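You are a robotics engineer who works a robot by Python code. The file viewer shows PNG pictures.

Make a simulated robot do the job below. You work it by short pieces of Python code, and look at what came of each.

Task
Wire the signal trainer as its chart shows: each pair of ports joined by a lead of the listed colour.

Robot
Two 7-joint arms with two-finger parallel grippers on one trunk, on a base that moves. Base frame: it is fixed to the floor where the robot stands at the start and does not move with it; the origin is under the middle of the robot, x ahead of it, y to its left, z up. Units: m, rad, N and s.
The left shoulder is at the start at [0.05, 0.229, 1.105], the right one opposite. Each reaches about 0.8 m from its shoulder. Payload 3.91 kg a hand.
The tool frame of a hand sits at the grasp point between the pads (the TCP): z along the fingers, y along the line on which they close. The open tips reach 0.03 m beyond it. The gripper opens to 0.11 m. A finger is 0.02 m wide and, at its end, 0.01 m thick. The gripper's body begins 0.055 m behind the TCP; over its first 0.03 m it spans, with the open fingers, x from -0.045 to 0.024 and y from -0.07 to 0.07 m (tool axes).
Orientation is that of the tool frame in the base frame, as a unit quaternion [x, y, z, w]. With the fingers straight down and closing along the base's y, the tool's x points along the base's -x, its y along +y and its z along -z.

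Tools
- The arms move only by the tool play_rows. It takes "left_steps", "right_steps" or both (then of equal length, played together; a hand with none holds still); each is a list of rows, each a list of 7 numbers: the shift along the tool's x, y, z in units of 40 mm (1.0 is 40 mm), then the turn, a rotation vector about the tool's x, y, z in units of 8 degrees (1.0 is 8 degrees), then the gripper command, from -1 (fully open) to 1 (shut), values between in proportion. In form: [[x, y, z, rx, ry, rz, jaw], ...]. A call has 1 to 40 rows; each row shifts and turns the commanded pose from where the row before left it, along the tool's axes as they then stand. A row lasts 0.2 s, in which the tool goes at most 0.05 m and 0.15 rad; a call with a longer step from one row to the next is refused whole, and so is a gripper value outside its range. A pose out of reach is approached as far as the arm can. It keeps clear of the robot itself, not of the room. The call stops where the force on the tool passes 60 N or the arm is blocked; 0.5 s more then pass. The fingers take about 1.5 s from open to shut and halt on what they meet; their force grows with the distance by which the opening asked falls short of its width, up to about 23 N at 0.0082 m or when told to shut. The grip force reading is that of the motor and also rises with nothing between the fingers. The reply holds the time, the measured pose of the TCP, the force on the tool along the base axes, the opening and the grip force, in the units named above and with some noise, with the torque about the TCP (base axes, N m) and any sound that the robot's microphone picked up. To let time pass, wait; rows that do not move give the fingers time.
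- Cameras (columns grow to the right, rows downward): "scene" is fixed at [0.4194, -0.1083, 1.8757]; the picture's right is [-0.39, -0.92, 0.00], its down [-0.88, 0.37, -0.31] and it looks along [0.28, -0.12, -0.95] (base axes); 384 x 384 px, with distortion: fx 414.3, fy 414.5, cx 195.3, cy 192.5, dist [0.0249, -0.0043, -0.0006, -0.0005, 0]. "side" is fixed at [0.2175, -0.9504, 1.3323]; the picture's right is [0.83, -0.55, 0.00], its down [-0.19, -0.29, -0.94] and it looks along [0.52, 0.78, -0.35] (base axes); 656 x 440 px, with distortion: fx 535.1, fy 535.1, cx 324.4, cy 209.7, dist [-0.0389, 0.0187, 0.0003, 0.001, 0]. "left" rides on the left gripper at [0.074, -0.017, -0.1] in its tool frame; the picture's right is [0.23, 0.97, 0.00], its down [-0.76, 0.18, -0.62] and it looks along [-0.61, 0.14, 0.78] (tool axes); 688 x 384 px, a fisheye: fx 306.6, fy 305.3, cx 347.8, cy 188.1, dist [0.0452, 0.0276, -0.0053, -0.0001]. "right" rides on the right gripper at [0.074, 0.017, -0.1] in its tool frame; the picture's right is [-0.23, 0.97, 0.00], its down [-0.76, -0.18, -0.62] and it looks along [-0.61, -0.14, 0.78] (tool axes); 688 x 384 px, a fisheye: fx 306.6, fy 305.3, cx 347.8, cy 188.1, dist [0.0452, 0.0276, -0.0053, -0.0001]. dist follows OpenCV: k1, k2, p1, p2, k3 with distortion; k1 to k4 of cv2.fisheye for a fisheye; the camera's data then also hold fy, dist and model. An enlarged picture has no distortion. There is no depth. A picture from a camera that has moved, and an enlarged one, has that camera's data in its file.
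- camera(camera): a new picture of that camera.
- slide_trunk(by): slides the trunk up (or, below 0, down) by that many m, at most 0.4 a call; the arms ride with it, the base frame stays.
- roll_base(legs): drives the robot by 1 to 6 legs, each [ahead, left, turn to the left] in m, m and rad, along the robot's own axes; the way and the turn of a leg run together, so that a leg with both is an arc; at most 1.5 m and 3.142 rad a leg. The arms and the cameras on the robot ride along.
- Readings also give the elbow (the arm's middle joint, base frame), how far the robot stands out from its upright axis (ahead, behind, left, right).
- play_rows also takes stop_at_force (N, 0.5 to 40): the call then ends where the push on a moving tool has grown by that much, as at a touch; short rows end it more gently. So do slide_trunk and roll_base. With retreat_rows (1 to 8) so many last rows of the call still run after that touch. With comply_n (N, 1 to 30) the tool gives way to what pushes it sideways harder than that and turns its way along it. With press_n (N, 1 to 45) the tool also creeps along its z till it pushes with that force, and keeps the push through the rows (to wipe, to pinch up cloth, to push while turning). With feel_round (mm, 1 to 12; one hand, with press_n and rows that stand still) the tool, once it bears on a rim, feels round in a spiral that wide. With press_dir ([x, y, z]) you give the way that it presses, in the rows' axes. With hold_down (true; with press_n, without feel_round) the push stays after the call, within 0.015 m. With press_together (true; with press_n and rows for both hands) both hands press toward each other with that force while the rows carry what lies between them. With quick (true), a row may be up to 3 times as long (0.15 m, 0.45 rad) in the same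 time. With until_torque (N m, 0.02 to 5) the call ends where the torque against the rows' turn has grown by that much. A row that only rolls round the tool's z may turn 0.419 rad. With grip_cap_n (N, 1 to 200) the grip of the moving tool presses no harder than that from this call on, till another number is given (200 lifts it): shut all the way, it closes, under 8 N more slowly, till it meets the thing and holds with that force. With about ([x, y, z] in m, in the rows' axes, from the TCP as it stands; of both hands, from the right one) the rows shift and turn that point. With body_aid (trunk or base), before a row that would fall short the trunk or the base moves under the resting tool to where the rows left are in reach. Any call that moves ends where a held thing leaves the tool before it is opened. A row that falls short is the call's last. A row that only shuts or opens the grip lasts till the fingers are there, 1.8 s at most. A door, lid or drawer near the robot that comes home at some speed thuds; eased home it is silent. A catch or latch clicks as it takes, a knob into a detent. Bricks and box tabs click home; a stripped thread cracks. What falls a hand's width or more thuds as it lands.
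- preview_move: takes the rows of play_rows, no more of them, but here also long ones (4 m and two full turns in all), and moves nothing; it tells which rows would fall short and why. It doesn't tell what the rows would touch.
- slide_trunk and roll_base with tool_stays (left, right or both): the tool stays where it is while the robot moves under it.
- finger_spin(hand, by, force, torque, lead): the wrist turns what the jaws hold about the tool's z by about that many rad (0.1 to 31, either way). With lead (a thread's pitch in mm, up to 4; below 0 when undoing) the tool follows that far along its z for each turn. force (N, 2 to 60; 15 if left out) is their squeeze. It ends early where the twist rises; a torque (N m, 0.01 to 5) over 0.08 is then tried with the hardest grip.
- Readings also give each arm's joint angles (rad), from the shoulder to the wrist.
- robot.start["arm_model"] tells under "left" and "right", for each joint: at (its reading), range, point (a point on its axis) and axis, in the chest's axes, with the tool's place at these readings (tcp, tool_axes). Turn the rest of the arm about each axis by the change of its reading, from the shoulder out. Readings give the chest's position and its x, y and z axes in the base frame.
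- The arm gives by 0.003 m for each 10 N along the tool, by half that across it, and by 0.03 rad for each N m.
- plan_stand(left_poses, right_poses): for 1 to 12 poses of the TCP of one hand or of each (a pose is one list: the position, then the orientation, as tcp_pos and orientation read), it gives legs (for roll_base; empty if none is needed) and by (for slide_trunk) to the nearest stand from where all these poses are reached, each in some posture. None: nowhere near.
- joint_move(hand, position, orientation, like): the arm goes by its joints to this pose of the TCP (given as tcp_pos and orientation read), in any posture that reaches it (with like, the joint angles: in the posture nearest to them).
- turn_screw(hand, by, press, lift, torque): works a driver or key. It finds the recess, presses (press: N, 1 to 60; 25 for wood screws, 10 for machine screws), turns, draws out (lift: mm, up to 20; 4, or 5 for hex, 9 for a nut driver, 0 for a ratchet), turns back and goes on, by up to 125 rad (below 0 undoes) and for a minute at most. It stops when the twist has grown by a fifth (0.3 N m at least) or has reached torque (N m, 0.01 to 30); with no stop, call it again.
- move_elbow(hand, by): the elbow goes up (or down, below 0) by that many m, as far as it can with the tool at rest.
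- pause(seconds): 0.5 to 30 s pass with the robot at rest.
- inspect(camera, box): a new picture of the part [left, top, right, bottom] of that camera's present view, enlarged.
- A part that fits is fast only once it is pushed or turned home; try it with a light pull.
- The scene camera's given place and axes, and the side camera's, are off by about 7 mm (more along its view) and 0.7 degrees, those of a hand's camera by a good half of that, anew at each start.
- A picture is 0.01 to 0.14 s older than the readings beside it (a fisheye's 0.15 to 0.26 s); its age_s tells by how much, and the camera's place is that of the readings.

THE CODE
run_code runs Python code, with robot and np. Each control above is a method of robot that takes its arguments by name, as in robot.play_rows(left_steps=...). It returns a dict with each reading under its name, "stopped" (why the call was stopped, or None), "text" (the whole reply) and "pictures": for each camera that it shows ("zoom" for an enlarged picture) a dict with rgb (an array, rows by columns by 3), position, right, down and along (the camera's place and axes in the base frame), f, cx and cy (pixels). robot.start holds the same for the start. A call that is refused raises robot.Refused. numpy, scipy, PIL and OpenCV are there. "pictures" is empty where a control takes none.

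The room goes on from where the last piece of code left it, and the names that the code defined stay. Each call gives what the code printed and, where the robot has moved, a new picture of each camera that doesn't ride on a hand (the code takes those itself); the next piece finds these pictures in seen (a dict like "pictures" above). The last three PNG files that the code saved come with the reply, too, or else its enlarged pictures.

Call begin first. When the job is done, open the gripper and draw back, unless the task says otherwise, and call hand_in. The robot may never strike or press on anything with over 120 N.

Request:
begin()

```text
The code runs in /workdir/runs/start0.
clock: 0.0
left_tcp_pos: [0.4157, -0.0138, 1.1731]
left_orientation: [0.001, 1.0, 0.0, 0.0]
left_wrist_force: [0.9, 0.6, 0.0]
left_moment: [0.02, 0.03, 0.02]
left_width: 0.1101
left_grip_force: 0.0
left_joint angles: [2.007, 0.119, -1.309, 1.3, -1.206, 1.967, -1.827]
left_elbow: [0.3279, 0.2466, 1.2435]
right_tcp_pos: [0.2905, -0.2985, 1.1929]
right_orientation: [0.0, 1.0, 0.0, -0.001]
right_wrist_force: [-0.1, 0.1, -0.3]
right_moment: [0.01, 0.02, -0.01]
right_width: 0.1101
right_grip_force: 0.1
right_joint angles: [0.028, 2.204, 0.623, 1.953, -0.717, 1.81, -2.449]
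right_elbow: [0.0615, -0.4703, 1.2992]
trunk travel left (down, up): [-0.325, 0.178]
robot x, y, heading: [-0.0023, 0.0021, 0.002]
stands out: [0.461, 0.295, 0.313, 0.547]
chest position: [-0.0003, -0.0007, 1.1045]
chest axes: [[1.0, 0.0, 0.0], [0.0, 1.0, 0.0], [0.0, 0.0, 1.0]]
at 0 s; pictures: scene, side
```

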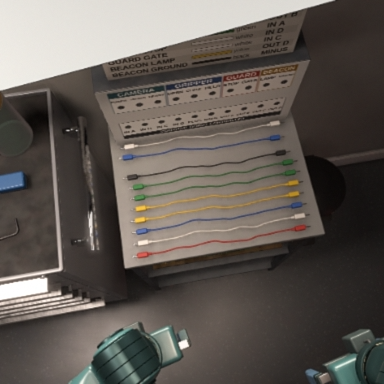

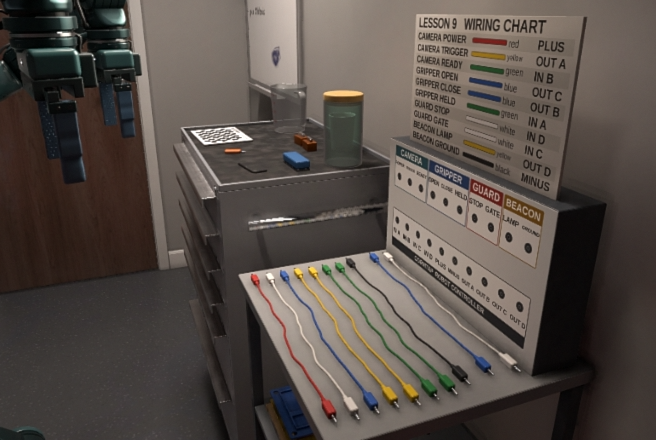

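```python
print(robot.start.keys())
print(robot.start["arm_model"])
r=robot.inspect(camera="side",box=[400,0,610,210])
r=robot.inspect(camera="side",box=[380,135,570,365])
r=robot.inspect(camera="scene",box=[90,50,330,290])
print(r['text'])
print({k:v for k,v in r['pictures']['zoom'].items() if k!='rgb'}, r['pictures']['zoom']['rgb'].shape)
```

```text
dict_keys(['stopped', 'text', 'clock', 'left_tcp_pos', 'left_orientation', 'left_wrist_force', 'left_moment', 'left_width', 'left_grip_force', 'left_joint angles', 'left_elbow', 'right_tcp_pos', 'right_orientation', 'right_wrist_force', 'right_moment', 'right_width', 'right_grip_force', 'right_joint angles', 'right_elbow', 'trunk travel left (down, up)', 'robot x, y, heading', 'stands out', 'chest position', 'chest axes', 'pictures', 'arm_model'])
{'left': {'at': [2.008, 0.11886, -1.30865, 1.30097, -1.2055, 1.96611, -1.82701], 'range': [[-1.15192, 2.96706], [-0.40143, 2.56563], [-2.56563, 2.56563], [0.03491, 2.51327], [-2.86234, 2.86234], [-2.00713, 2.00713], [-3.00197, 3.00197]], 'point': [[0.05, 0.1646, 0.0], [0.05, 0.229, 0.0], [0.1337, 0.24, 0.0391], [0.3287, 0.2466, 0.136], [0.3686, 0.1683, 0.1796], [0.4163, -0.0138, 0.2581], [0.4163, -0.0138, 0.2031]], 'axis': [[0.0, -1.0, 0.0], [-0.4234, 0.0, 0.9059], [-0.8995, -0.1186, -0.4204], [0.4368, -0.2574, -0.862], [-0.2341, 0.8927, -0.3852], [0.9673, 0.2536, -0.0001], [0.0001, 0.0, 1.0]], 'slides': [False, False, False, False, False, False, False], 'tcp': [0.4163, -0.0138, 0.0681], 'tool_axes': [[-1.0, -0.0001, 0.0001], [-0.0001, 1.0, 0.0], [-0.0001, 0.0, -1.0]]}, 'right': {'at': [0.02827, 2.20348, 0.62308, 1.95267, -0.71681, 1.81008, -2.44835], 'range': [[-1.15192, 2.96706], [-0.40143, 2.56563], [-2.56563, 2.56563], [0.03491, 2.51327], [-2.86234, 2.86234], [-2.00713, 2.00713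], [-3.00197, 3.00197]], 'point': [[0.05, -0.1646, 0.0], [0.05, -0.229, 0.0], [0.0485, -0.304, 0.055], [0.0608, -0.4721, 0.1931], [0.1382, -0.4249, 0.2305], [0.2906, -0.2983, 0.279], [0.2906, -0.2983, 0.224]], 'axis': [[0.0, -1.0, 0.0], [-0.9996, 0.0, -0.0282], [-0.0167, -0.8064, 0.5911], [-0.6018, 0.4802, 0.6382], [0.7472, 0.6207, 0.2375], [-0.639, 0.7692, 0.0], [0.0003, 0.0003, -1.0]], 'slides': [False, False, False, False, False, False, False], 'tcp': [0.2907, -0.2982, 0.089], 'tool_axes': [[-1.0, 0.0001, -0.0003], [0.0001, 1.0, 0.0003], [0.0003, 0.0003, -1.0]]}}
1.60 times; it has an f, cx and cy of its own
{'position': array([ 0.4194, -0.1083,  1.8757]), 'right': array([-0.3861, -0.9225,  0.    ]), 'down': array([-0.8779,  0.3674, -0.3073]), 'along': array([ 0.2834, -0.1186, -0.9516]), 'f': 664.3, 'cx': 168.4, 'cy': 227.7, 'age_s': 0.041} (384, 384, 3)
at 0 s; pictures: 002_zoom.png, 003_zoom.png, 004_zoom.png
```

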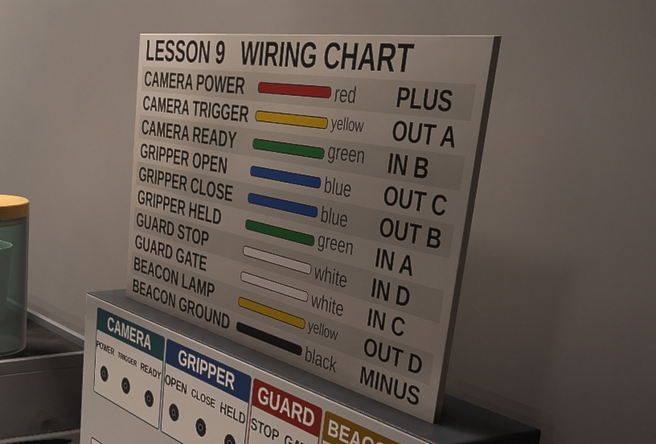

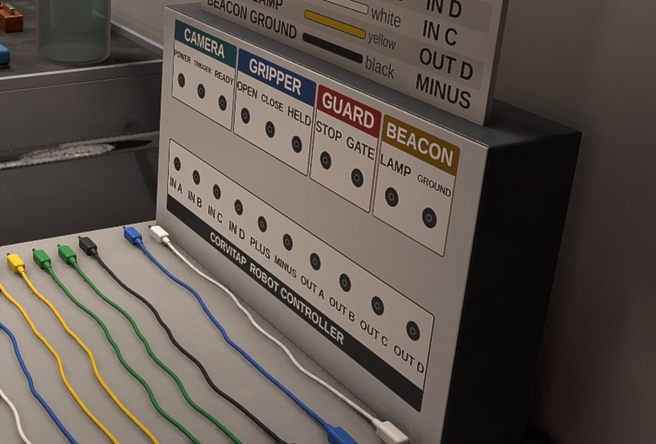

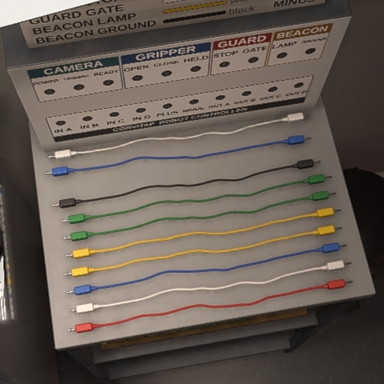

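```python
import cv2, pickle
from PIL import Image
from scipy.spatial.transform import Rotation as Rot
Z={}
def zoom(cam,box,name):
    r=robot.inspect(camera=cam,box=box); Z[name]=r['pictures']['zoom']; return Z[name]
zoom("side",[300,335,450,435],'s1')
zoom("side",[240,235,400,305],'s2')
zoom("side",[440,290,590,390],'s3')
for k,v in Z.items(): print(k,{a:b for a,b in v.items() if a!='rgb'},v['rgb'].shape)
print({a:b for a,b in robot.start['pictures']['side'].items() if a!='rgb'})
```

```text
s1 {'position': array([ 0.2175, -0.9504,  1.3323]), 'right': array([ 0.8347, -0.5506,  0.    ]), 'down': array([-0.1913, -0.2901, -0.9377]), 'along': array([ 0.5163,  0.7827, -0.3475]), 'f': 2324.4, 'cx': 106.8, 'cy': -543.7, 'age_s': 0.041} (444, 656, 3)
s2 {'position': array([ 0.2175, -0.9504,  1.3323]), 'right': array([ 0.8347, -0.5506,  0.    ]), 'down': array([-0.1913, -0.2901, -0.9377]), 'along': array([ 0.5163,  0.7827, -0.3475]), 'f': 2189.3, 'cx': 346.1, 'cy': -25.4, 'age_s': 0.041} (444, 656, 3)
s3 {'position': array([ 0.2175, -0.9504,  1.3323]), 'right': array([ 0.8347, -0.5506,  0.    ]), 'down': array([-0.1913, -0.2901, -0.9377]), 'along': array([ 0.5163,  0.7827, -0.3475]), 'f': 2302.3, 'cx': -498.4, 'cy': -343.1, 'age_s': 0.041} (444, 656, 3)
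{'position': array([ 0.2175, -0.9504,  1.3323]), 'right': array([ 0.8347, -0.5506,  0.    ]), 'down': array([-0.1913, -0.2901, -0.9377]), 'along': array([ 0.5163,  0.7827, -0.3475]), 'f': 535.1, 'cx': 324.4, 'cy': 209.7, 'fy': 535.1, 'dist': array([-0.0389,  0.0187,  0.0003,  0.001 ,  0.    ]), 'model': 'radial', 'age_s': 0.041}
at 0 s; pictures: 005_zoom.png, 006_zoom.png, 007_zoom.png
```

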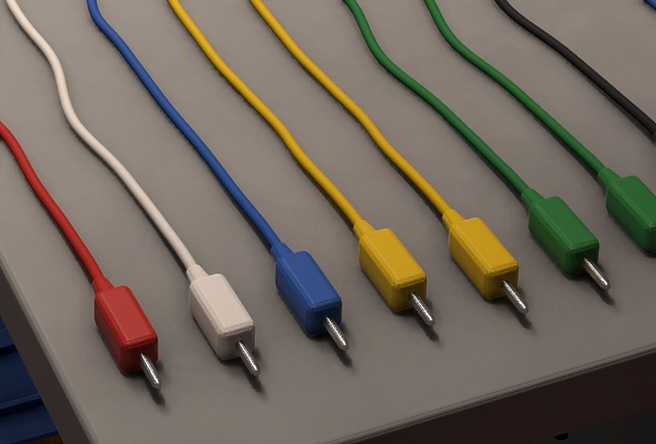

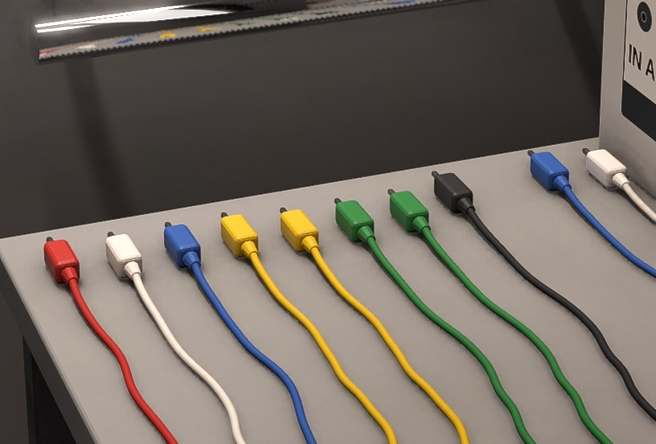

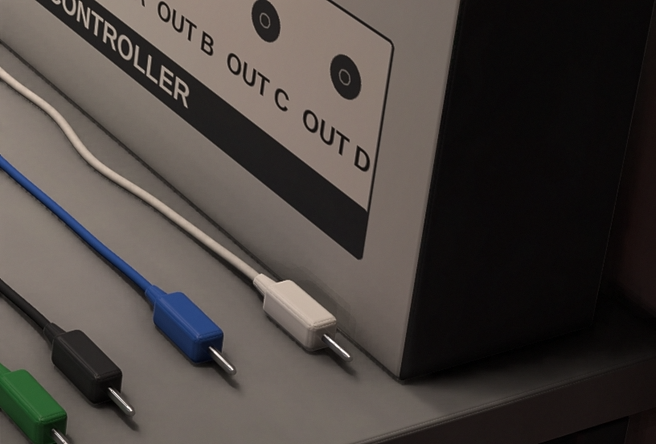

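```python
def ray(p,uv):
    uv=np.array(uv,float).reshape(-1,1,2)
    K=np.array([[p['f'],0,p['cx']],[0,p.get('fy',p['f']),p['cy']],[0,0,1]])
    m=p.get('model')
    if m is None or 'dist' not in p: n=np.stack([(uv[:,0,0]-p['cx'])/p['f'],(uv[:,0,1]-p['cy'])/K[1,1]],1)
    elif 'fish' in m: n=cv2.fisheye.undistortPoints(uv,K,np.array(p['dist'],float)[:4].reshape(4,1)).reshape(-1,2)
    else: n=cv2.undistortPoints(uv,K,np.array(p['dist'],float)).reshape(-1,2)
    d=n[:,:1]*np.array(p['right'])+n[:,1:]*np.array(p['down'])+np.array(p['along'])
    d/=np.linalg.norm(d,axis=1,keepdims=True)
    return d if len(d)>1 else d[0]
def proj(p,X):
    X=np.array(X,float).reshape(-1,3)-p['position']
    c=np.stack([X@p['right'],X@p['down'],X@p['along']],1)
    K=np.array([[p['f'],0,p['cx']],[0,p.get('fy',p['f']),p['cy']],[0,0,1]])
    m=p.get('model')
    if m is None or 'dist' not in p: o=np.stack([c[:,0]/c[:,2]*K[0,0]+K[0,2],c[:,1]/c[:,2]*K[1,1]+K[1,2]],1)
    elif 'fish' in m: o=cv2.fisheye.projectPoints(c.reshape(-1,1,3),np.zeros(3),np.zeros(3),K,np.array(p['dist'],float)[:4].reshape(4,1))[0].reshape(-1,2)
    else: o=cv2.projectPoints(c,np.zeros(3),np.zeros(3),K,np.array(p['dist'],float))[0].reshape(-1,2)
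    return o if len(o)>1 else o[0]
def tri(obs):
    A=np.zeros((3,3));b=np.zeros(3);L=[]
    for p,uv in obs:
        d=ray(p,uv);M=np.eye(3)-np.outer(d,d);A+=M;b+=M@p['position'];L.append((M,p['position']))
    X=np.linalg.solve(A,b)
    return X,[float(np.linalg.norm(M@(X-c))) for M,c in L]
def onplane(p,uv,P0,n):
    d=ray(p,uv);c=np.array(p['position']);n=np.array(n,float)
    t=((np.array(P0)-c)@n)/(d@n)
    return c+(t[...,None] if np.ndim(t) else t)*d
np.set_printoptions(precision=4,suppress=True,linewidth=160)
zoom("side",[380,135,570,365],'panel'); zoom("scene",[90,50,330,290],'sc')
sc=Z['sc'];pn=Z['panel']
for nm,a,b in [('POWER',(181,79),(50,91)),('GROUND',(429,217),(310,51)),('INA',(177,163),(60,122)),('OUTD',(413,330),(299,85)),('HELD',(296,144),(195,69)),('PLUS',(262,223),(167,105)),('panel TL',(165,5),(8,70)),('panel TR',(489,146),(341,17))]:
    print(nm,*tri([(pn,a),(sc,b)]))
for nm,k,a,b in [('red R','s1',(126,318),(336,284)),('white R','s1',(222,305),(335,265)),('green R','s1',(563,228),(320,196)),('red L','s2',(62,252),(82,328)),('black L','s2',(453,186),(67,203)),('white L','s2',(605,162),(62,154)),('white R2','s3',(300,308),(295,117)),('blue R2','s3',(188,319),(296,140))]:
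    print(nm,*tri([(Z[k],a),(sc,b)]))
```

```text
POWER [ 0.9404 -0.1379  1.0089] [0.0009931639411144718, 0.0009931639411144798]
GROUND [ 0.8541 -0.5211  1.0095] [0.0020173249146652676, 0.002017324914665285]
INA [ 0.9409 -0.1373  0.9097] [0.0012817685799404127, 0.0012817685799403828]
OUTD [ 0.8524 -0.5222  0.9124] [0.002403958430307908, 0.002403958430308117]
HELD [ 0.8932 -0.3499  1.0078] [0.0017527825696044177, 0.0017527825696045025]
PLUS [ 0.9024 -0.3082  0.9106] [0.0016256975143050054, 0.0016256975143050297]
panel TL [ 0.9499 -0.0938  1.0815] [0.0016085300148189444, 0.001608530014818901]
panel TR [ 0.8556 -0.5568  1.0762] [0.0046171975392590835, 0.004617197539258919]
red R [ 0.5447 -0.4562  0.8209] [0.005309123733999523, 0.005309123733999477]
white R [ 0.5733 -0.4689  0.8217] [0.0049455811208100565, 0.004945581120809977]
green R [ 0.6905 -0.5012  0.8212] [0.004609756133756085, 0.004609756133756231]
red L [ 0.6362 -0.0494  0.8184] [0.003957564522478526, 0.003957564522478331]
black L [ 0.8433 -0.1     0.8202] [0.0030313414039944385, 0.003031341403994327]
white L [ 0.9303 -0.1226  0.8209] [0.002091220557823928, 0.002091220557823636]
white R2 [ 0.8386 -0.5262  0.8228] [0.0030240858311033304, 0.0030240858311029895]
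blue R2 [ 0.7985 -0.5086  0.8231] [0.0038134459665875036, 0.0038134459665873873]
at 0 s; pictures: 008_zoom.png, 009_zoom.png
```

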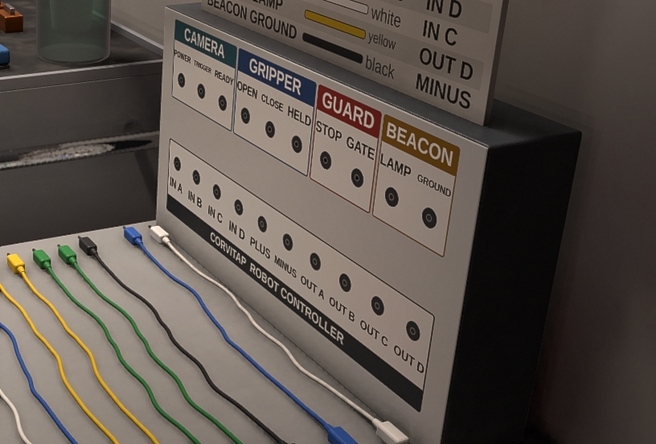

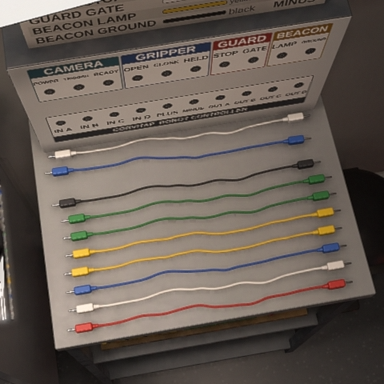

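```python
zoom("side",[0,0,200,200],'g')
r=robot.camera(camera='left'); L0=r['pictures']['left']
r=robot.camera(camera='right'); R0=r['pictures']['right']
Image.fromarray(Z['g']['rgb']).save('a.png');Image.fromarray(L0['rgb']).save('b.png');Image.fromarray(R0['rgb']).save('c.png')
print({a:b for a,b in R0.items() if a!='rgb'}); print(r['text'])
```

```text
{'position': array([ 0.2176, -0.2804,  1.2934]), 'right': array([ 0.227 ,  0.9739, -0.    ]), 'down': array([ 0.7614, -0.1775,  0.6235]), 'along': array([ 0.6073, -0.1415, -0.7818]), 'f': 306.6, 'cx': 347.8, 'cy': 188.1, 'fy': 305.3, 'dist': array([ 0.0452,  0.0276, -0.0053, -0.0001]), 'model': 'fisheye', 'age_s': 0.203}
taken
at 0 s; pictures: a.png, b.png, c.png
```

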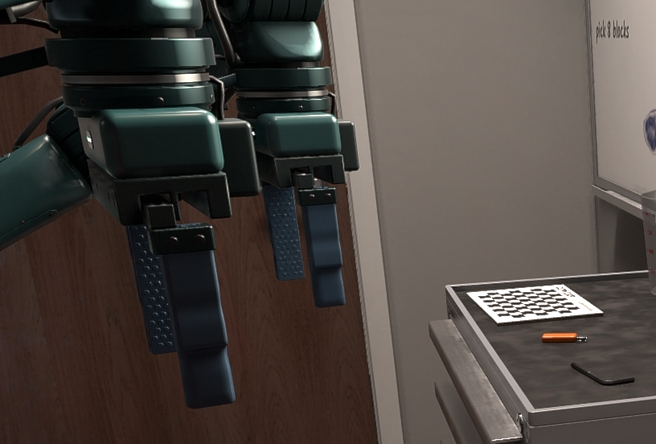

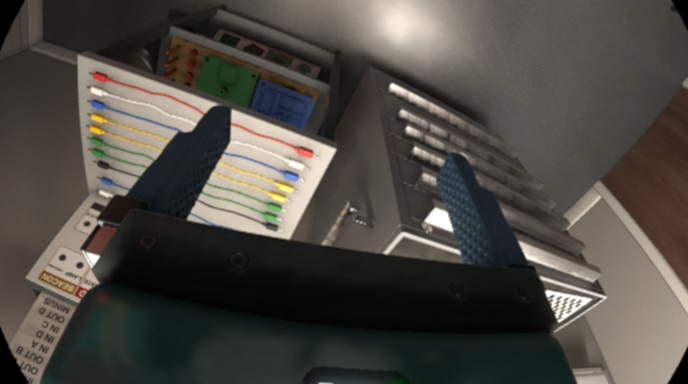

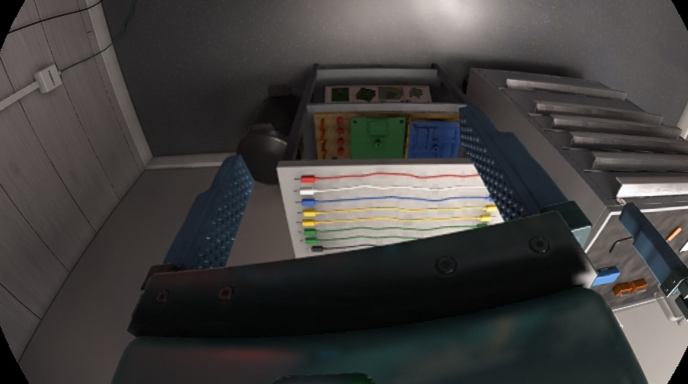

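```python
S0=robot.start['pictures']['side'];C0=robot.start['pictures']['scene']
n=np.array([0.975,-0.222,0]);n/=np.linalg.norm(n);u=np.array([n[1],-n[0],0]);up=np.array([0,0,1.])
PC=np.array([0.897,-0.3295,0.])
def sDz(X): X=np.array(X)-PC; return np.stack([X@u,-(X@n),X[...,2]],-1)
def W(s,D,z): return PC+s*u-D*n+z*up
for nm,obs in [('table FL',[(C0,(125,268)),(S0,(238,274)),(R0,(505,160))][:2]),('table FR',[(C0,(325,233)),(R0,(278,162))]),('cab top FR',[(C0,(62,272)),(S0,(218,186))]),('table FL L',[(C0,(125,268)),(L0,(336,148))]),('cab bottom',[(L0,(371,66)),(R0,(470,69))]),('cab top L',[(L0,(400,228)),(S0,(218,186))]),('leg',[(L0,(222,8)),(R0,(316,66))])]:
    X,e=tri(obs);print(nm,X,sDz(X),np.round(e,4))
print(sDz([0,0,0]))
ST=dict(robot.start)
def upd(r):
    for k,v in r.items():
        if k not in('pictures','text'): ST[k]=v
    return r
def pose(h): return np.array(ST[h+'_tcp_pos']),Rot.from_quat(ST[h+'_orientation'])
import inspect as _i
print([m for m in dir(robot) if not m.startswith('_')])
```

```text
table FL [0.6222 0.0016 0.8087] [-0.2618  0.3415  0.8087] [0.0026 0.0026]
table FR [ 0.5041 -0.4992  0.8057] [0.2527 0.3454 0.8057] [0.0127 0.0127]
cab top FR [0.6355 0.1119 0.9733] [-0.3724  0.353   0.9733] [0.0025 0.0025]
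table FL L [0.622  0.0091 0.7977] [-0.2691  0.3433  0.7977] [0.0055 0.0055]
cab bottom [0.6438 0.1292 0.1067] [-0.391   0.3487  0.1067] [0.005 0.005]
cab top L [0.6361 0.1162 0.9688] [-0.3767  0.3533  0.9688] [0.0048 0.0048]
leg [ 0.5354 -0.49    0.0291] [0.2367 0.317  0.0291] [0. 0.]
[-0.1221  0.9478  0.    ]
['Refused', 'start']
at 0 s; pictures: none, as the robot has not moved
```

```python
JAW={'left':-1.0,'right':-1.0}
def jaw_of(w): return float(np.clip(1-2*w/0.11,-1,1))
def mkrows(p0,R0_,wps,jaw,step=0.03,astep=0.12,nmin=1):
    rows=[];p=np.array(p0,float);R=R0_
    for p1,R1 in wps:
        p1=np.array(p1,float)
        rv=(R.inv()*R1).as_rotvec()
        N=int(max(nmin,np.ceil(np.linalg.norm(p1-p)/step),np.ceil(np.linalg.norm(rv)/astep)))
        dp=(p1-p)/N;dr=rv/N
        for i in range(N):
            rows.append(list(R.inv().apply(dp)/0.04)+list(np.degrees(dr)/8)+[jaw])
            R=R*Rot.from_rotvec(dr)
        p=p1
    return [[float(x) for x in r] for r in rows]
def brief(r,h):
    p,R=pose(h)
    print(f"[{h}] t={r['clock']:.1f} stop={r['stopped']} sDz={sDz(p)} F={np.array(r[h+'_wrist_force'])} w={r[h+'_width']} g={r[h+'_grip_force']}")
def path(h,wps,jaw=None,step=0.03,astep=0.12,nmin=1,quiet=False,**kw):
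    if jaw is not None: JAW[h]=jaw
    p,R=pose(h)
    rows=mkrows(p,R,wps,JAW[h],step,astep,nmin)
    for i in range(0,len(rows),40):
        r=upd(robot.play_rows(**{h+'_steps':rows[i:i+40]},**kw))
        if r['stopped']: break
    p,R=pose(h)
    e=np.linalg.norm(p-wps[-1][0]);ea=(R.inv()*wps[-1][1]).magnitude()
    if not quiet or r['stopped'] or e>0.003 or ea>0.03:
        brief(r,h);print(f"   err {e*1000:.1f}mm {np.degrees(ea):.1f}deg")
    return r
def move(h,p,R=None,**kw):
    return path(h,[(p,R if R is not None else pose(h)[1])],**kw)
def grip(h,jaw,**kw):
    JAW[h]=jaw
    r=upd(robot.play_rows(**{h+'_steps':[[0,0,0,0,0,0,jaw]]},**kw));return r
def cam(c):
    r=upd(robot.camera(camera=c));return r['pictures'][c]
def insp(c,box):
    r=upd(robot.inspect(camera=c,box=[int(b) for b in box]));return r['pictures']['zoom']
def save(p,name):
    Image.fromarray(p['rgb'] if isinstance(p,dict) else p).save(name)
p,R=pose('right')
r=move('right',p,R*Rot.from_rotvec([0,0,np.pi/2]))
print(r['text'])
save(insp('side',[0,0,200,200]),'a.png');save(cam('right'),'b.png')
```

```text
[right] t=3.3 stop=None sDz=[0.1027 0.5981 1.1933] F=[ 0.2  0.4 -0.3] w=0.1101 g=0.0
   err 1.8mm 0.2deg
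clock: 3.3
left_tcp_pos: [0.4158, -0.0137, 1.1731]
left_orientation: [0.001, 1.0, 0.0, 0.0]
left_wrist_force: [-0.2, 0.1, 0.2]
left_moment: [0.02, 0.0, -0.03]
left_width: 0.1101
left_grip_force: 0.1
left_joint angles: [2.009, 0.119, -1.309, 1.3, -1.206, 1.967, -1.827]
left_elbow: [0.3279, 0.2466, 1.2435]
right_tcp_pos: [0.291, -0.2968, 1.1933]
right_orientation: [0.708, 0.706, 0.0, -0.001]
right_wrist_force: [0.2, 0.4, -0.3]
right_moment: [-0.02, 0.04, 0.02]
right_width: 0.1101
right_grip_force: 0.0
right_joint angles: [0.168, 2.379, 0.374, 1.95, -0.611, 1.682, -1.04]
right_elbow: [0.0309, -0.4393, 1.3375]
right joints allow a turn about the tool's z of: [4.189, -2.269]
trunk travel left (down, up): [-0.325, 0.178]
robot x, y, heading: [-0.0023, 0.0021, 0.002]
stands out: [0.461, 0.295, 0.313, 0.512]
chest position: [-0.0003, -0.0006, 1.1043]
chest axes: [[1.0, 0.0, 0.0], [0.0, 1.0, -0.0001], [0.0, 0.0001, 1.0]]
at 3 s; pictures: scene, side, a.png, b.png
```

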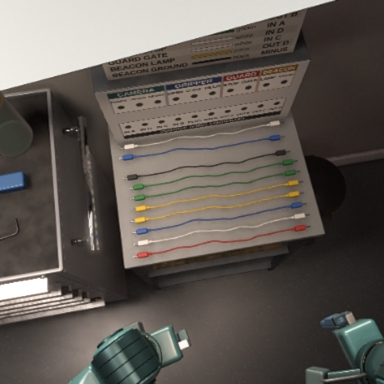

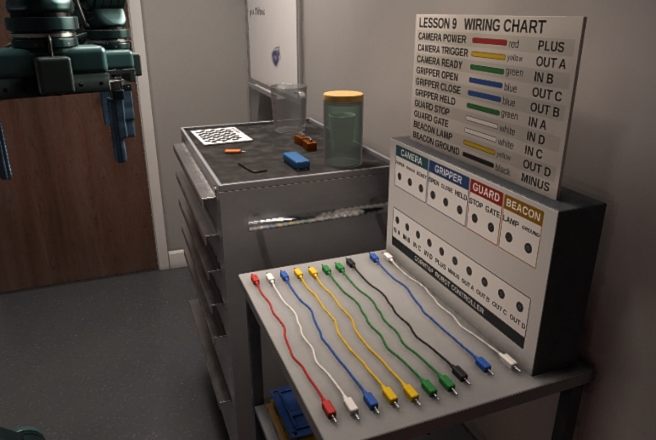

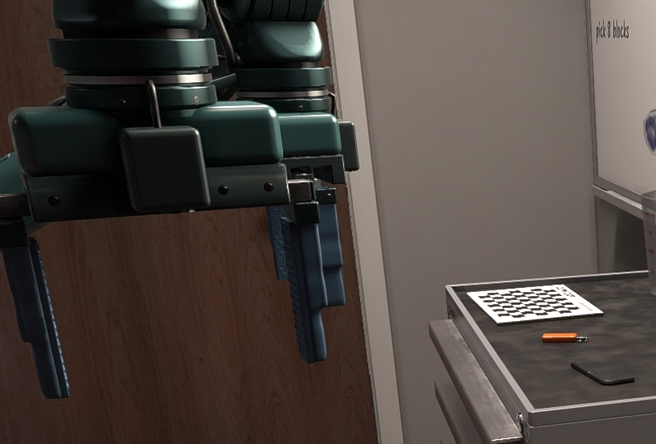

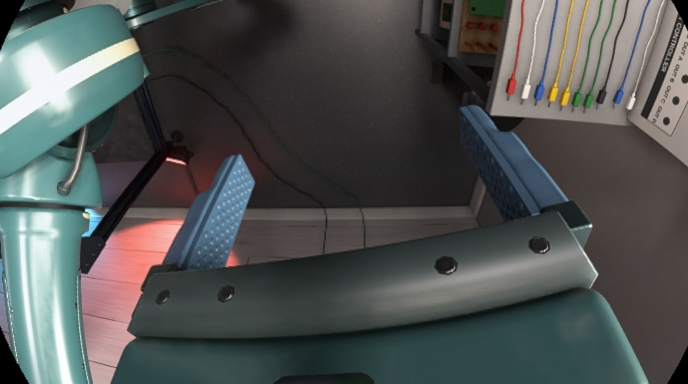

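```python
p,R=pose('right')
r=move('right',p,R*Rot.from_rotvec([0,0,np.pi/2]))
g2=insp('side',[0,0,240,200]);R1=cam('right')
save(g2,'a.png');save(R1,'b.png')
p,R=pose('right')
print(proj(g2,[p,p+R.apply([0.074,0.017,-0.1]),p+R.apply([0,0,0.03])]))
```

```text
[right] t=6.6 stop=None sDz=[0.1054 0.5979 1.1948] F=[-0.3 -0.6 -0.6] w=0.1101 g=0.0
   err 3.1mm 0.3deg
[[176.9893 320.1352]
 [308.4536 112.1846]
 [187.1492 376.7853]]
at 7 s; pictures: scene, side, a.png, b.png
```

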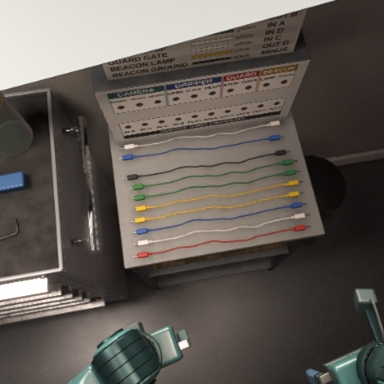

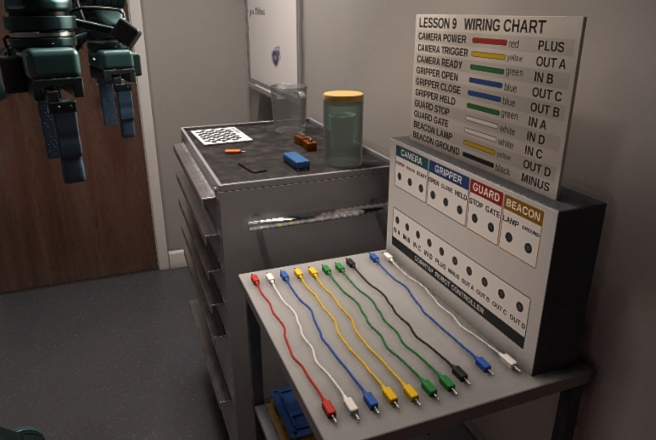

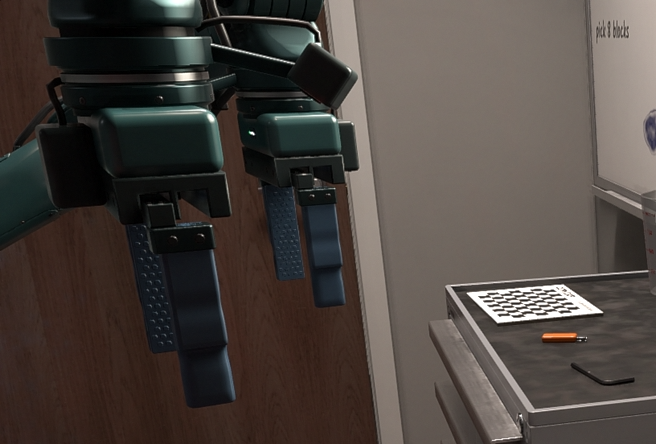

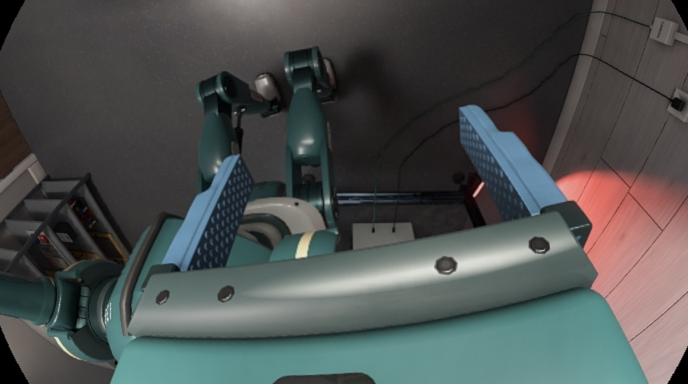

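```python
for uv in [(303,48),(213,75),(264,74),(328,60)]:
    print(uv,[onplane(R1,uv,[0,0,z],[0,0,1]) for z in (0.05,0.2,0.4)])
print(onplane(S0,(20,428),[0,-0.15,0],[0,1,0]),onplane(S0,(40,438),[0,0.15,0],[0,1,0]))
print(tri([(S0,(22,432)),(R1,(213,80))]))
AM=robot.start['arm_model']
def fk(h,q):
    m=AM[h];R=Rot.identity();t=np.zeros(3);pts=[];axs=[]
    for i in range(7):
        a=R.apply(m['axis'][i]);c=R.apply(m['point'][i])+t
        pts.append(c);axs.append(a)
        Ri=Rot.from_rotvec(a/np.linalg.norm(a)*(q[i]-m['at'][i]))
        R=Ri*R;t=Ri.apply(t-c)+c
    Rt=Rot.from_matrix(np.array(m['tool_axes']).T)
    return R.apply(m['tcp'])+t,R*Rt,np.array(pts),np.array(axs)
p,Rr,pts,_=fk('right',ST['right_joint angles'])
print(p+ST['chest position'],Rr.as_quat(),pose('right')[0],pose('right')[1].as_quat())
print(r['text'])
```

```text
(303, 48) [array([ 0.142 , -0.0811,  0.05  ]), array([ 0.1688, -0.1096,  0.2   ]), array([ 0.2046, -0.1475,  0.4   ])]
(213, 75) [array([0.1448, 0.3322, 0.05  ]), array([0.1713, 0.254 , 0.2   ]), array([0.2066, 0.1497, 0.4   ])]
(264, 74) [array([0.0804, 0.1105, 0.05  ]), array([0.1146, 0.059 , 0.2   ]), array([ 0.1603, -0.0097,  0.4   ])]
(328, 60) [array([ 0.068 , -0.1653,  0.05  ]), array([ 0.1038, -0.1836,  0.2   ]), array([ 0.1514, -0.208 ,  0.4   ])]
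[ 0.1801 -0.15    0.7318] [0.1974 0.15   0.4635]
(array([0.1923, 0.0972, 0.526 ]), [0.023501404275870042, 0.023501404275869987])
[ 0.2907 -0.2997  1.1939] [ 1.     -0.0004  0.0011 -0.0002] [ 0.2906 -0.2995  1.1948] [1.    0.    0.001 0.   ]
clock: 6.6
left_tcp_pos: [0.4157, -0.0137, 1.1731]
left_orientation: [0.001, 1.0, 0.0, 0.0]
left_wrist_force: [0.0, 1.1, 0.1]
left_moment: [0.01, 0.01, -0.01]
left_width: 0.1101
left_grip_force: 0.1
left_joint angles: [2.007, 0.119, -1.309, 1.302, -1.206, 1.965, -1.827]
left_elbow: [0.3279, 0.2466, 1.2435]
right_tcp_pos: [0.2906, -0.2995, 1.1948]
right_orientation: [1.0, 0.0, 0.001, 0.0]
right_wrist_force: [-0.3, -0.6, -0.6]
right_moment: [-0.01, 0.04, -0.03]
right_width: 0.1101
right_grip_force: 0.0
right_joint angles: [0.162, 2.358, 0.394, 1.951, -0.627, 1.696, 0.546]
right_elbow: [0.0334, -0.4458, 1.3284]
right joints allow a turn about the tool's z of: [2.618, -3.84]
trunk travel left (down, up): [-0.325, 0.178]
robot x, y, heading: [-0.0023, 0.0021, 0.002]
stands out: [0.461, 0.295, 0.313, 0.517]
chest position: [-0.0003, -0.0006, 1.1046]
chest axes: [[1.0, 0.0, 0.0001], [0.0, 1.0, -0.0001], [-0.0001, 0.0001, 1.0]]
at 7 s; pictures: none, as the robot has not moved
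```

```python
from scipy.optimize import least_squares
def toolR(a,th,roll=0.0):
    a=np.array(a,float);a/=np.linalg.norm(a);th=np.radians(th)
    z=a*np.sin(th)-up*np.cos(th);x=-a*np.cos(th)-up*np.sin(th);y=np.cross(z,x)
    return Rot.from_rotvec(a*np.radians(roll))*Rot.from_matrix(np.stack([x,y,z],1))
def rotm(a,t):
    K=np.array([[0,-a[2],a[1]],[a[2],0,-a[0]],[-a[1],a[0],0]]);return np.eye(3)+np.sin(t)*K+(1-np.cos(t))*K@K
AMn={h:{k:np.array(v,float) for k,v in AM[h].items()} for h in AM}
def fk2(h,q):
    m=AMn[h];R=np.eye(3);t=np.zeros(3);pts=[];axs=[]
    for i in range(7):
        a=R@m['axis'][i];a=a/np.linalg.norm(a);c=R@m['point'][i]+t
        pts.append(c);axs.append(a);Ri=rotm(a,q[i]-m['at'][i]);R=Ri@R;t=Ri@(t-c)+c
    return R@m['tcp']+t,R@m['tool_axes'].T,np.array(pts),np.array(axs)
def ik(h,p,Rm,q0,it=60):
    m=AMn[h];lo,hi=m['range'][:,0],m['range'][:,1];q=np.array(q0,float);mid=(lo+hi)/2
    for k in range(it):
        P,R,pts,axs=fk2(h,q)
        e=np.r_[p-P,0.3*Rot.from_matrix(Rm@R.T).as_rotvec()]
        J=np.vstack([np.cross(axs,P-pts).T,0.3*axs.T])
        Ji=J.T@np.linalg.inv(J@J.T+1e-4*np.eye(6))
        g=-(1/(hi-q+0.05)**2-1/(q-lo+0.05)**2)*0.02*(k<it-8)
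        dq=Ji@e+(np.eye(7)-Ji@J)@np.clip(g,-.1,.1)
        dq*=min(1,0.4/np.abs(dq).max()) if np.abs(dq).max()>0 else 1
        q=np.clip(q+dq,lo,hi)
    return q,np.linalg.norm(e),min((hi-q).min(),(q-lo).min())
Rb=np.stack([n,-u,up],1)
def test(h,X,R,s0,D0,zc):
    c=W(s0,D0,zc);p=Rb.T@(X-c);Rm=Rb.T@R.as_matrix()
    sg=1 if h=='left' else -1
    best=None
    for q0 in ([0.8,0.5,0,1.2,0,0.5,0],[1.2,0.9,-0.9*sg,1.3,-0.8*sg,1.2,-sg],[0.5,1.5,-0.6*sg,1.5,0.6*sg,1.2,2*sg],[0.5,1.5,0.6*sg,1.5,-0.6*sg,1.2,-2*sg]):
        o=ik(h,p,Rm,q0,40)
        if o[1]<0.002 and (best is None or o[2]>best[2]): best=o
    return best
for zc in (1.10,1.22):
  for nm,X,R in [('pickL .1',W(-.19,.1,.84),toolR(-u,45)),('pickL .3',W(-.19,.31,.84),toolR(-u,45)),('pickR .1',W(.19,.1,.84),toolR(u,45)),('pickR .3',W(.19,.31,.84),toolR(u,45)),('L0',W(-.2,.03,.93),toolR(n,45)),('L5',W(.02,.03,.93),toolR(n,45)),('U0',W(-.2,.03,1.03),toolR(n,45)),('U5',W(.02,.03,1.03),toolR(n,45)),('U9',W(.2,.03,1.03),toolR(n,45))]:
    o=test('left',X,R,0,0.63,zc)
    print(zc,nm,None if o is None else (np.round(o[0],2),round(o[2],2),sDz(W(0,.63,zc)+Rb@fk2('left',o[0])[2][3])))
```

```text
1.1 pickL .1 (array([ 1.58,  0.2 , -2.02,  1.2 , -1.82,  1.82, -0.56]), np.float64(0.19), array([-0.2716,  0.2724,  1.0928]))
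1.1 pickL .3 (array([ 1.69,  0.34, -2.13,  2.08, -1.61,  1.84,  0.16]), np.float64(0.17), array([-0.3151,  0.2825,  1.1237]))
1.1 pickR .1 (array([ 1.32, -0.1 , -1.59,  0.85, -1.18,  0.81,  2.27]), np.float64(0.3), array([-0.1774,  0.283 ,  1.0249]))
1.1 pickR .3 (array([ 0.98,  0.1 , -1.43,  1.79,  0.99, -0.97,  0.03]), np.float64(0.51), array([-0.2415,  0.3207,  0.9295]))
1.1 L0 (array([ 1.52,  0.79, -1.62,  1.77, -2.33,  1.11, -1.97]), np.float64(0.53), array([-0.4362,  0.3489,  1.0876]))
1.1 L5 (array([ 1.6 ,  0.16, -1.72,  1.44,  0.83, -1.26,  1.46]), np.float64(0.56), array([-0.2581,  0.2708,  1.1057]))
1.1 U0 (array([ 1.72,  0.79, -1.56,  1.75, -2.11,  1.23, -2.09]), np.float64(0.75), array([-0.4347,  0.3498,  1.1343]))
1.1 U5 (array([ 1.85,  0.15, -1.74,  1.42, -2.05,  1.28, -1.76]), np.float64(0.55), array([-0.2562,  0.2818,  1.1826]))
1.1 U9 None
1.22 pickL .1 (array([ 1.29,  0.09, -2.  ,  0.9 , -2.01,  1.68, -0.6 ]), np.float64(0.33), array([-0.2393,  0.2845,  1.1248]))
1.22 pickL .3 (array([ 1.3 ,  0.33, -2.12,  1.83, -1.94,  1.84,  0.12]), np.float64(0.17), array([-0.3125,  0.2947,  1.1298]))
1.22 pickR .1 (array([ 1.08, -0.35, -1.48,  0.27, -1.12,  0.84,  1.79]), np.float64(0.05), array([-0.1034,  0.328 ,  1.0888]))
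1.22 pickR .3 (array([ 0.74,  0.1 , -1.47,  1.55,  0.9 , -0.79, -0.22]), np.float64(0.5), array([-0.2386,  0.3689,  0.9924]))
1.22 L0 (array([ 1.39,  0.72, -1.82,  1.64,  0.56, -0.9 ,  1.4 ]), np.float64(0.75), array([-0.4196,  0.3397,  1.1712]))
1.22 L5 (array([ 1.2 ,  0.13, -1.55,  1.31,  0.45, -1.22,  1.39]), np.float64(0.53), array([-0.2492,  0.2909,  1.1082]))
1.22 U0 (array([ 0.71,  0.41, -0.5 ,  1.76,  0.32, -1.48,  0.53]), np.float64(0.52), array([-0.3448,  0.3798,  1.0126]))
1.22 U5 (array([ 1.53,  0.16, -1.7 ,  1.43,  0.76, -1.26,  1.46]), np.float64(0.56), array([-0.258 ,  0.2711,  1.2058]))
1.22 U9 None
at 7 s; pictures: none, as the robot has not moved
```

```python
REF={}
for i,b in enumerate([[385,155,490,225],[450,185,555,255],[385,205,490,290],[450,255,555,330]]): REF[f'side{i}']=insp('side',b)
for i,b in enumerate([[105,80,185,160],[170,65,250,145],[235,55,315,135],[110,135,190,215],[110,195,190,275],[245,110,325,190],[245,170,325,250]]): REF[f'scene{i}']=insp('scene',b)
p,R=pose('right')
move('right',p,R*Rot.from_rotvec([0,0,-np.pi/2]));p,R=pose('right');move('right',p,R*Rot.from_rotvec([0,0,-np.pi/2]))
tgt=W(0,0.64,0);x,y,hd=ST['robot x, y, heading'];yaw=np.arctan2(n[1],n[0])
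r=upd(robot.roll_base(legs=[[0,0,float(yaw-hd)]]));print(r['stopped'],ST['robot x, y, heading'])
def base_to(s,D):
    x,y,hd=ST['robot x, y, heading'];d=W(s,D,0)[:2]-[x,y]
    c,s_=np.cos(hd),np.sin(hd)
    r=upd(robot.roll_base(legs=[[float(c*d[0]+s_*d[1]),float(-s_*d[0]+c*d[1]),float(yaw-hd)]]))
    x,y,hd=ST['robot x, y, heading'];print('base',r['stopped'],sDz([x,y,0]),hd-yaw);return r
r=base_to(0,0.66);print(r['text'])
save(cam('left'),'a.png');save(cam('right'),'b.png')
```

```text
[right] t=9.9 stop=None sDz=[0.1045 0.5984 1.1934] F=[0.4 0.2 0.2] w=0.1101 g=0.1
   err 1.7mm 0.3deg
[right] t=13.1 stop=None sDz=[0.1034 0.598  1.1944] F=[0.  0.  0.4] w=0.1101 g=0.0
   err 1.5mm 0.3deg
None [-0.0025, 0.003, -0.221]
base None [0.0045 0.6498 0.    ] -0.0011244627103177696
clock: 16.9
left_tcp_pos: [0.6649, -0.2932, 1.1723]
left_orientation: [0.111, 0.994, 0.0, 0.0]
left_wrist_force: [0.0, 0.0, -0.5]
left_moment: [-0.01, 0.02, 0.0]
left_width: 0.1101
left_grip_force: 0.2
left_joint angles: [2.007, 0.119, -1.309, 1.302, -1.206, 1.965, -1.827]
left_elbow: [0.6385, -0.0197, 1.2406]
right_tcp_pos: [0.4795, -0.5428, 1.1935]
right_orientation: [0.112, 0.994, 0.002, 0.001]
right_wrist_force: [-0.3, -0.4, -0.1]
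right_moment: [-0.05, -0.01, 0.02]
right_width: 0.1101
right_grip_force: 0.0
right_joint angles: [-0.108, 2.117, 0.817, 1.951, -0.766, 1.888, -2.36]
right_elbow: [0.2342, -0.6816, 1.2783]
trunk travel left (down, up): [-0.325, 0.178]
robot x, y, heading: [0.2624, -0.1896, -0.225]
stands out: [0.462, 0.295, 0.313, 0.56]
chest position: [0.2627, -0.1877, 1.1063]
chest axes: [[0.9752, -0.2214, -0.0003], [0.2214, 0.9752, 0.0001], [0.0003, -0.0002, 1.0]]
at 17 s; pictures: scene, side, a.png, b.png
```

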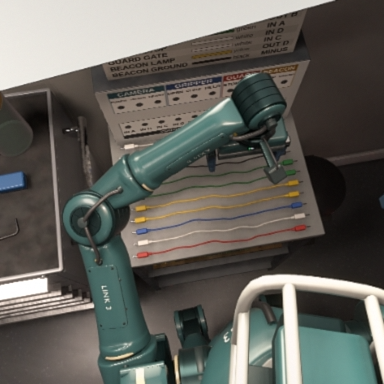

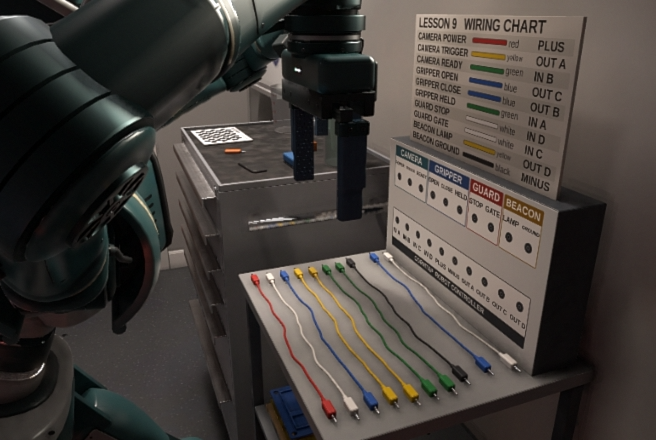

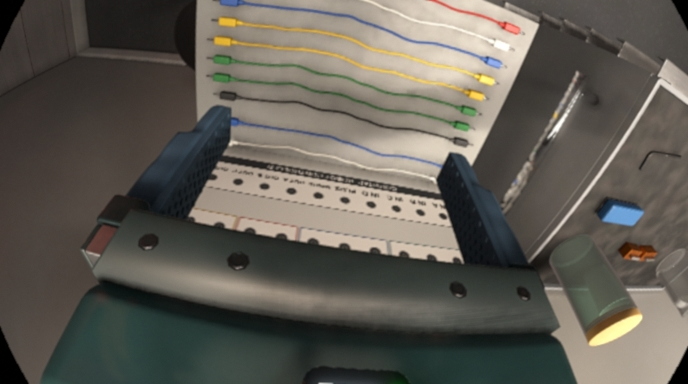

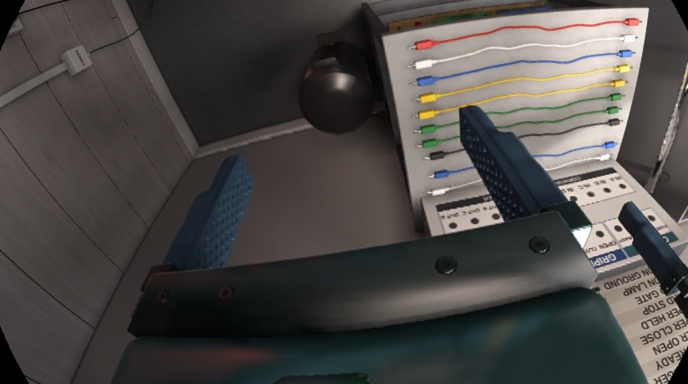

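```python
def prev(h,wps):
    p,R=pose(h);rows=mkrows(p,R,wps,JAW[h],0.06,0.25)
    r=robot.preview_move(**{h+'_steps':rows[:40]});return r['text']
wp=[(W(-0.10,0.17,1.02),toolR(n,45))]
print(prev('left',wp))
r=path('left',wp);print(ST['left_joint angles'],sDz(ST['left_elbow']))
P=cam('left');save(P,'a.png')
save(np.ascontiguousarray(insp('left',[150,0,550,230])['rgb'][::-1,::-1]),'b.png')
```

```text
every row is in reach
[left] t=18.7 stop=None sDz=[-0.1021  0.1708  1.0192] F=[-0.6  0.   0.1] w=0.1101 g=0.1
   err 2.4mm 0.1deg
[1.904, 0.642, -1.752, 2.157, -2.135, 1.412, -1.548] [-0.3988  0.3529  1.1851]
at 19 s; pictures: scene, side, a.png, b.png
```

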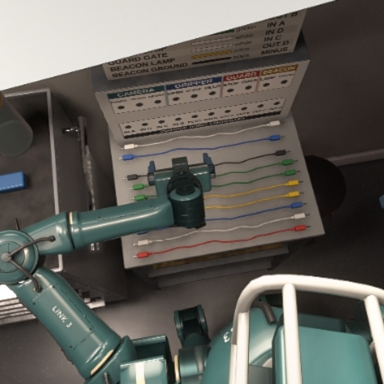

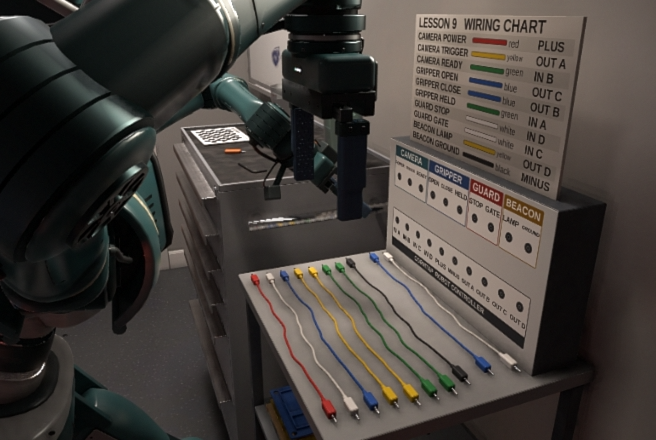

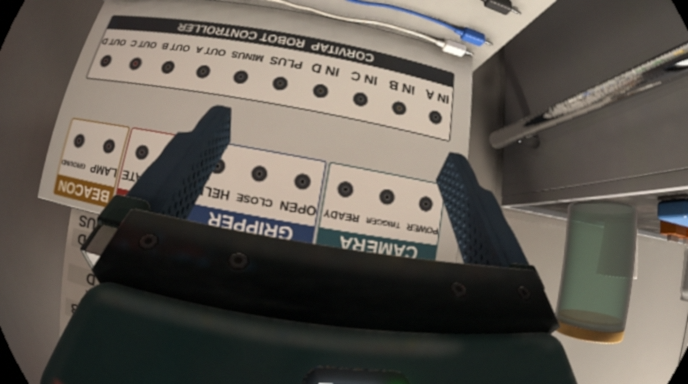

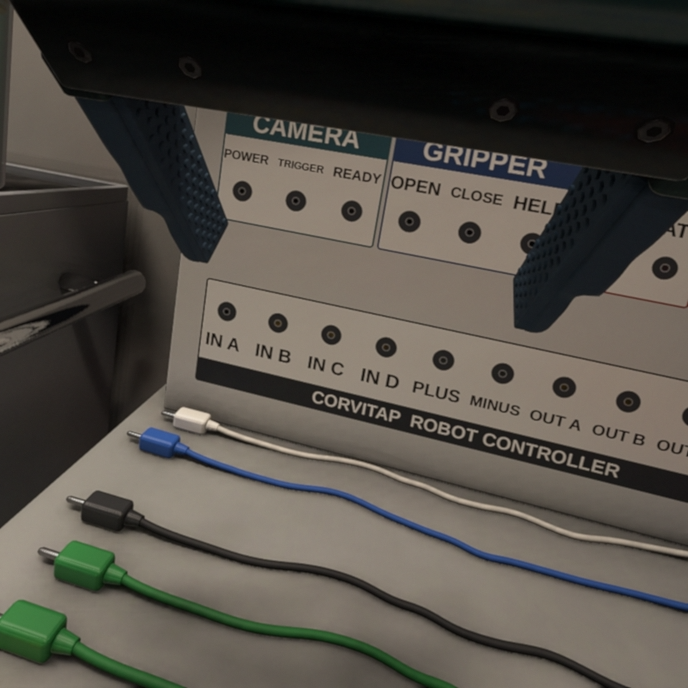

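```python
from scipy import ndimage as ndi
SOCK0={('L',j):W((j-4.5)*0.0438,0,0.911) for j in range(10)}
SOCK0.update({('U',j):W((j-4.5)*0.0438,0,1.009) for j in range(10)})
def find_discs(p,SK,tol=0.014):
    g=cv2.cvtColor(p['rgb'],cv2.COLOR_RGB2GRAY).astype(float);H,Wd=g.shape;out={}
    for k,X in SK.items():
        if (X-p['position'])@p['along']<0.03: continue
        c=proj(p,X);ex=proj(p,X+0.001*u)-c;ey=proj(p,X+0.001*up)-c
        if not(0<c[0]<Wd and 0<c[1]<H): continue
        m=0.028;res=0.00025;gr=np.arange(-m,m+1e-9,res);A,B=np.meshgrid(gr,gr)
        uv=proj(p,X+A.reshape(-1,1)*u+B.reshape(-1,1)*up).reshape(len(gr),len(gr),2).astype(np.float32)
        I=cv2.remap(g.astype(np.float32),uv[...,0],uv[...,1],cv2.INTER_LINEAR,borderValue=0)
        bg=np.percentile(I,70);dk=I<bg*0.62
        lab,N=ndi.label(ndi.binary_fill_holes(dk));best=None
        for i in range(1,N+1):
            M=lab==i;ar=M.sum()*res*res;rad=np.sqrt(ar/np.pi)
            if not 0.0055<rad<0.0105: continue
            a,b=A[M],B[M];ca,cb=a.mean(),b.mean();rm=np.hypot(a-ca,b-cb).max()
            if rm>rad*1.15 or np.hypot(ca,cb)>tol: continue
            best=(proj(p,X+ca*u+cb*up),rad)
        if best: out[k]=best
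    return out
OBS=[]
def calshot(h):
    P=cam(h);pp,RR=pose(h)
    z=insp(h,[150,0,550,240])
    for pic in (P,z):
        d=find_discs(pic,SOCK0)
        OBS.append(dict(h=h,pic=pic,p=pp,R=RR,d=d))
        print(len(d),end=' ')
    print(np.mean([v[1] for v in d.values()]) if d else None)
def yawv(deg): return Rot.from_rotvec(up*np.radians(deg)).apply(n)
calshot('left')
for X,R in [(W(-0.18,0.10,1.0),toolR(n,45)),(W(-0.15,0.08,0.94),toolR(n,45)),(W(-0.03,0.08,0.94),toolR(n,45)),(W(-0.03,0.09,1.03),toolR(n,45)),(W(-0.10,0.13,1.0),toolR(yawv(-30),45)),(W(-0.10,0.13,1.0),toolR(yawv(30),45)),(W(-0.10,0.13,1.0),toolR(n,45,-35)),(W(-0.10,0.13,1.0),toolR(n,45,35)),(W(-0.10,0.15,1.0),toolR(n,25))]:
    move('left',X,R,quiet=True);calshot('left')
print(ST['left_joint angles'])
move('left',W(-0.25,0.22,1.08),toolR(n,45))
print({a:b for a,b in OBS[-1]['pic'].items() if a!='rgb'},{a:b for a,b in OBS[-2]['pic'].items() if a!='rgb'})
print(prev('right',[(W(0.10,0.17,1.02),toolR(n,45))]))
save(np.zeros((4,4,3),np.uint8),'a.png')
```

```text
3 2 0.007649786401612099
[left] t=20.1 stop=None sDz=[-0.1781  0.1033  1.0014] F=[-0.6  0.5 -0.5] w=0.1101 g=0.2
   err 4.1mm 0.2deg
1 0 None
[left] t=21.2 stop=None sDz=[-0.1507  0.0763  0.9408] F=[-0.2 -0.1  0.1] w=0.1101 g=0.1
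   err 3.9mm 0.1deg
1 1 0.007681581552735101
3 3 0.007726767012461475
8 8 0.007653311795075796
2 2 0.007772842001573319
2 1 0.007675104123846644
7 9 0.0077837737877156764
1 1 0.007655638953973108
1 1 0.0076426346317697005
[1.791, 0.586, -1.607, 1.861, -1.787, 1.47, -1.857]
[left] t=35.3 stop=None sDz=[-0.2512  0.2197  1.0793] F=[-0.5  0.1 -0.1] w=0.1101 g=0.1
   err 1.4mm 0.2deg
{'position': array([ 0.6624, -0.1904,  1.0602]), 'right': array([ 0.0197,  0.995 , -0.0985]), 'down': array([0.4583, 0.0786, 0.8853]), 'along': array([ 0.8886, -0.0626, -0.4545]), 'f': 409.2, 'cx': 339.0, 'cy': 466.8, 'age_s': 0.202} {'position': array([ 0.6624, -0.1904,  1.0602]), 'right': array([ 0.0197,  0.995 , -0.0985]), 'down': array([0.4583, 0.0786, 0.8853]), 'along': array([ 0.8886, -0.0626, -0.4545]), 'f': 306.6, 'cx': 347.8, 'cy': 188.1, 'fy': 305.3, 'dist': array([ 0.0452,  0.0276, -0.0053, -0.0001]), 'model': 'fisheye', 'age_s': 0.202}
every row is in reach
at 35 s; pictures: scene, side
```

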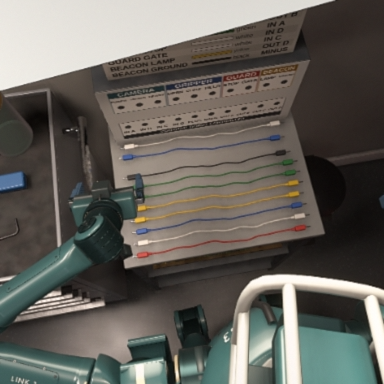

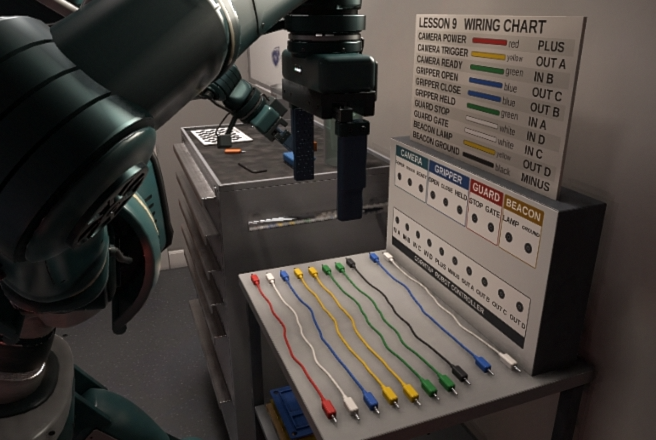

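```python
def draw(p,pts,col=(255,0,0),im=None,r=2):
    im=p['rgb'].copy() if im is None else im
    for q in np.atleast_2d(proj(p,pts)):
        if np.all(np.abs(q)<5000): cv2.circle(im,(int(round(q[0]*16)),int(round(q[1]*16))),r*16,col,1,cv2.LINE_AA,4)
    return im
save(np.vstack([draw(OBS[i]['pic'],list(SOCK0.values()))[:260] for i in (0,4,14)]),'a.png')
```

```text
at 35 s; pictures: a.png
```

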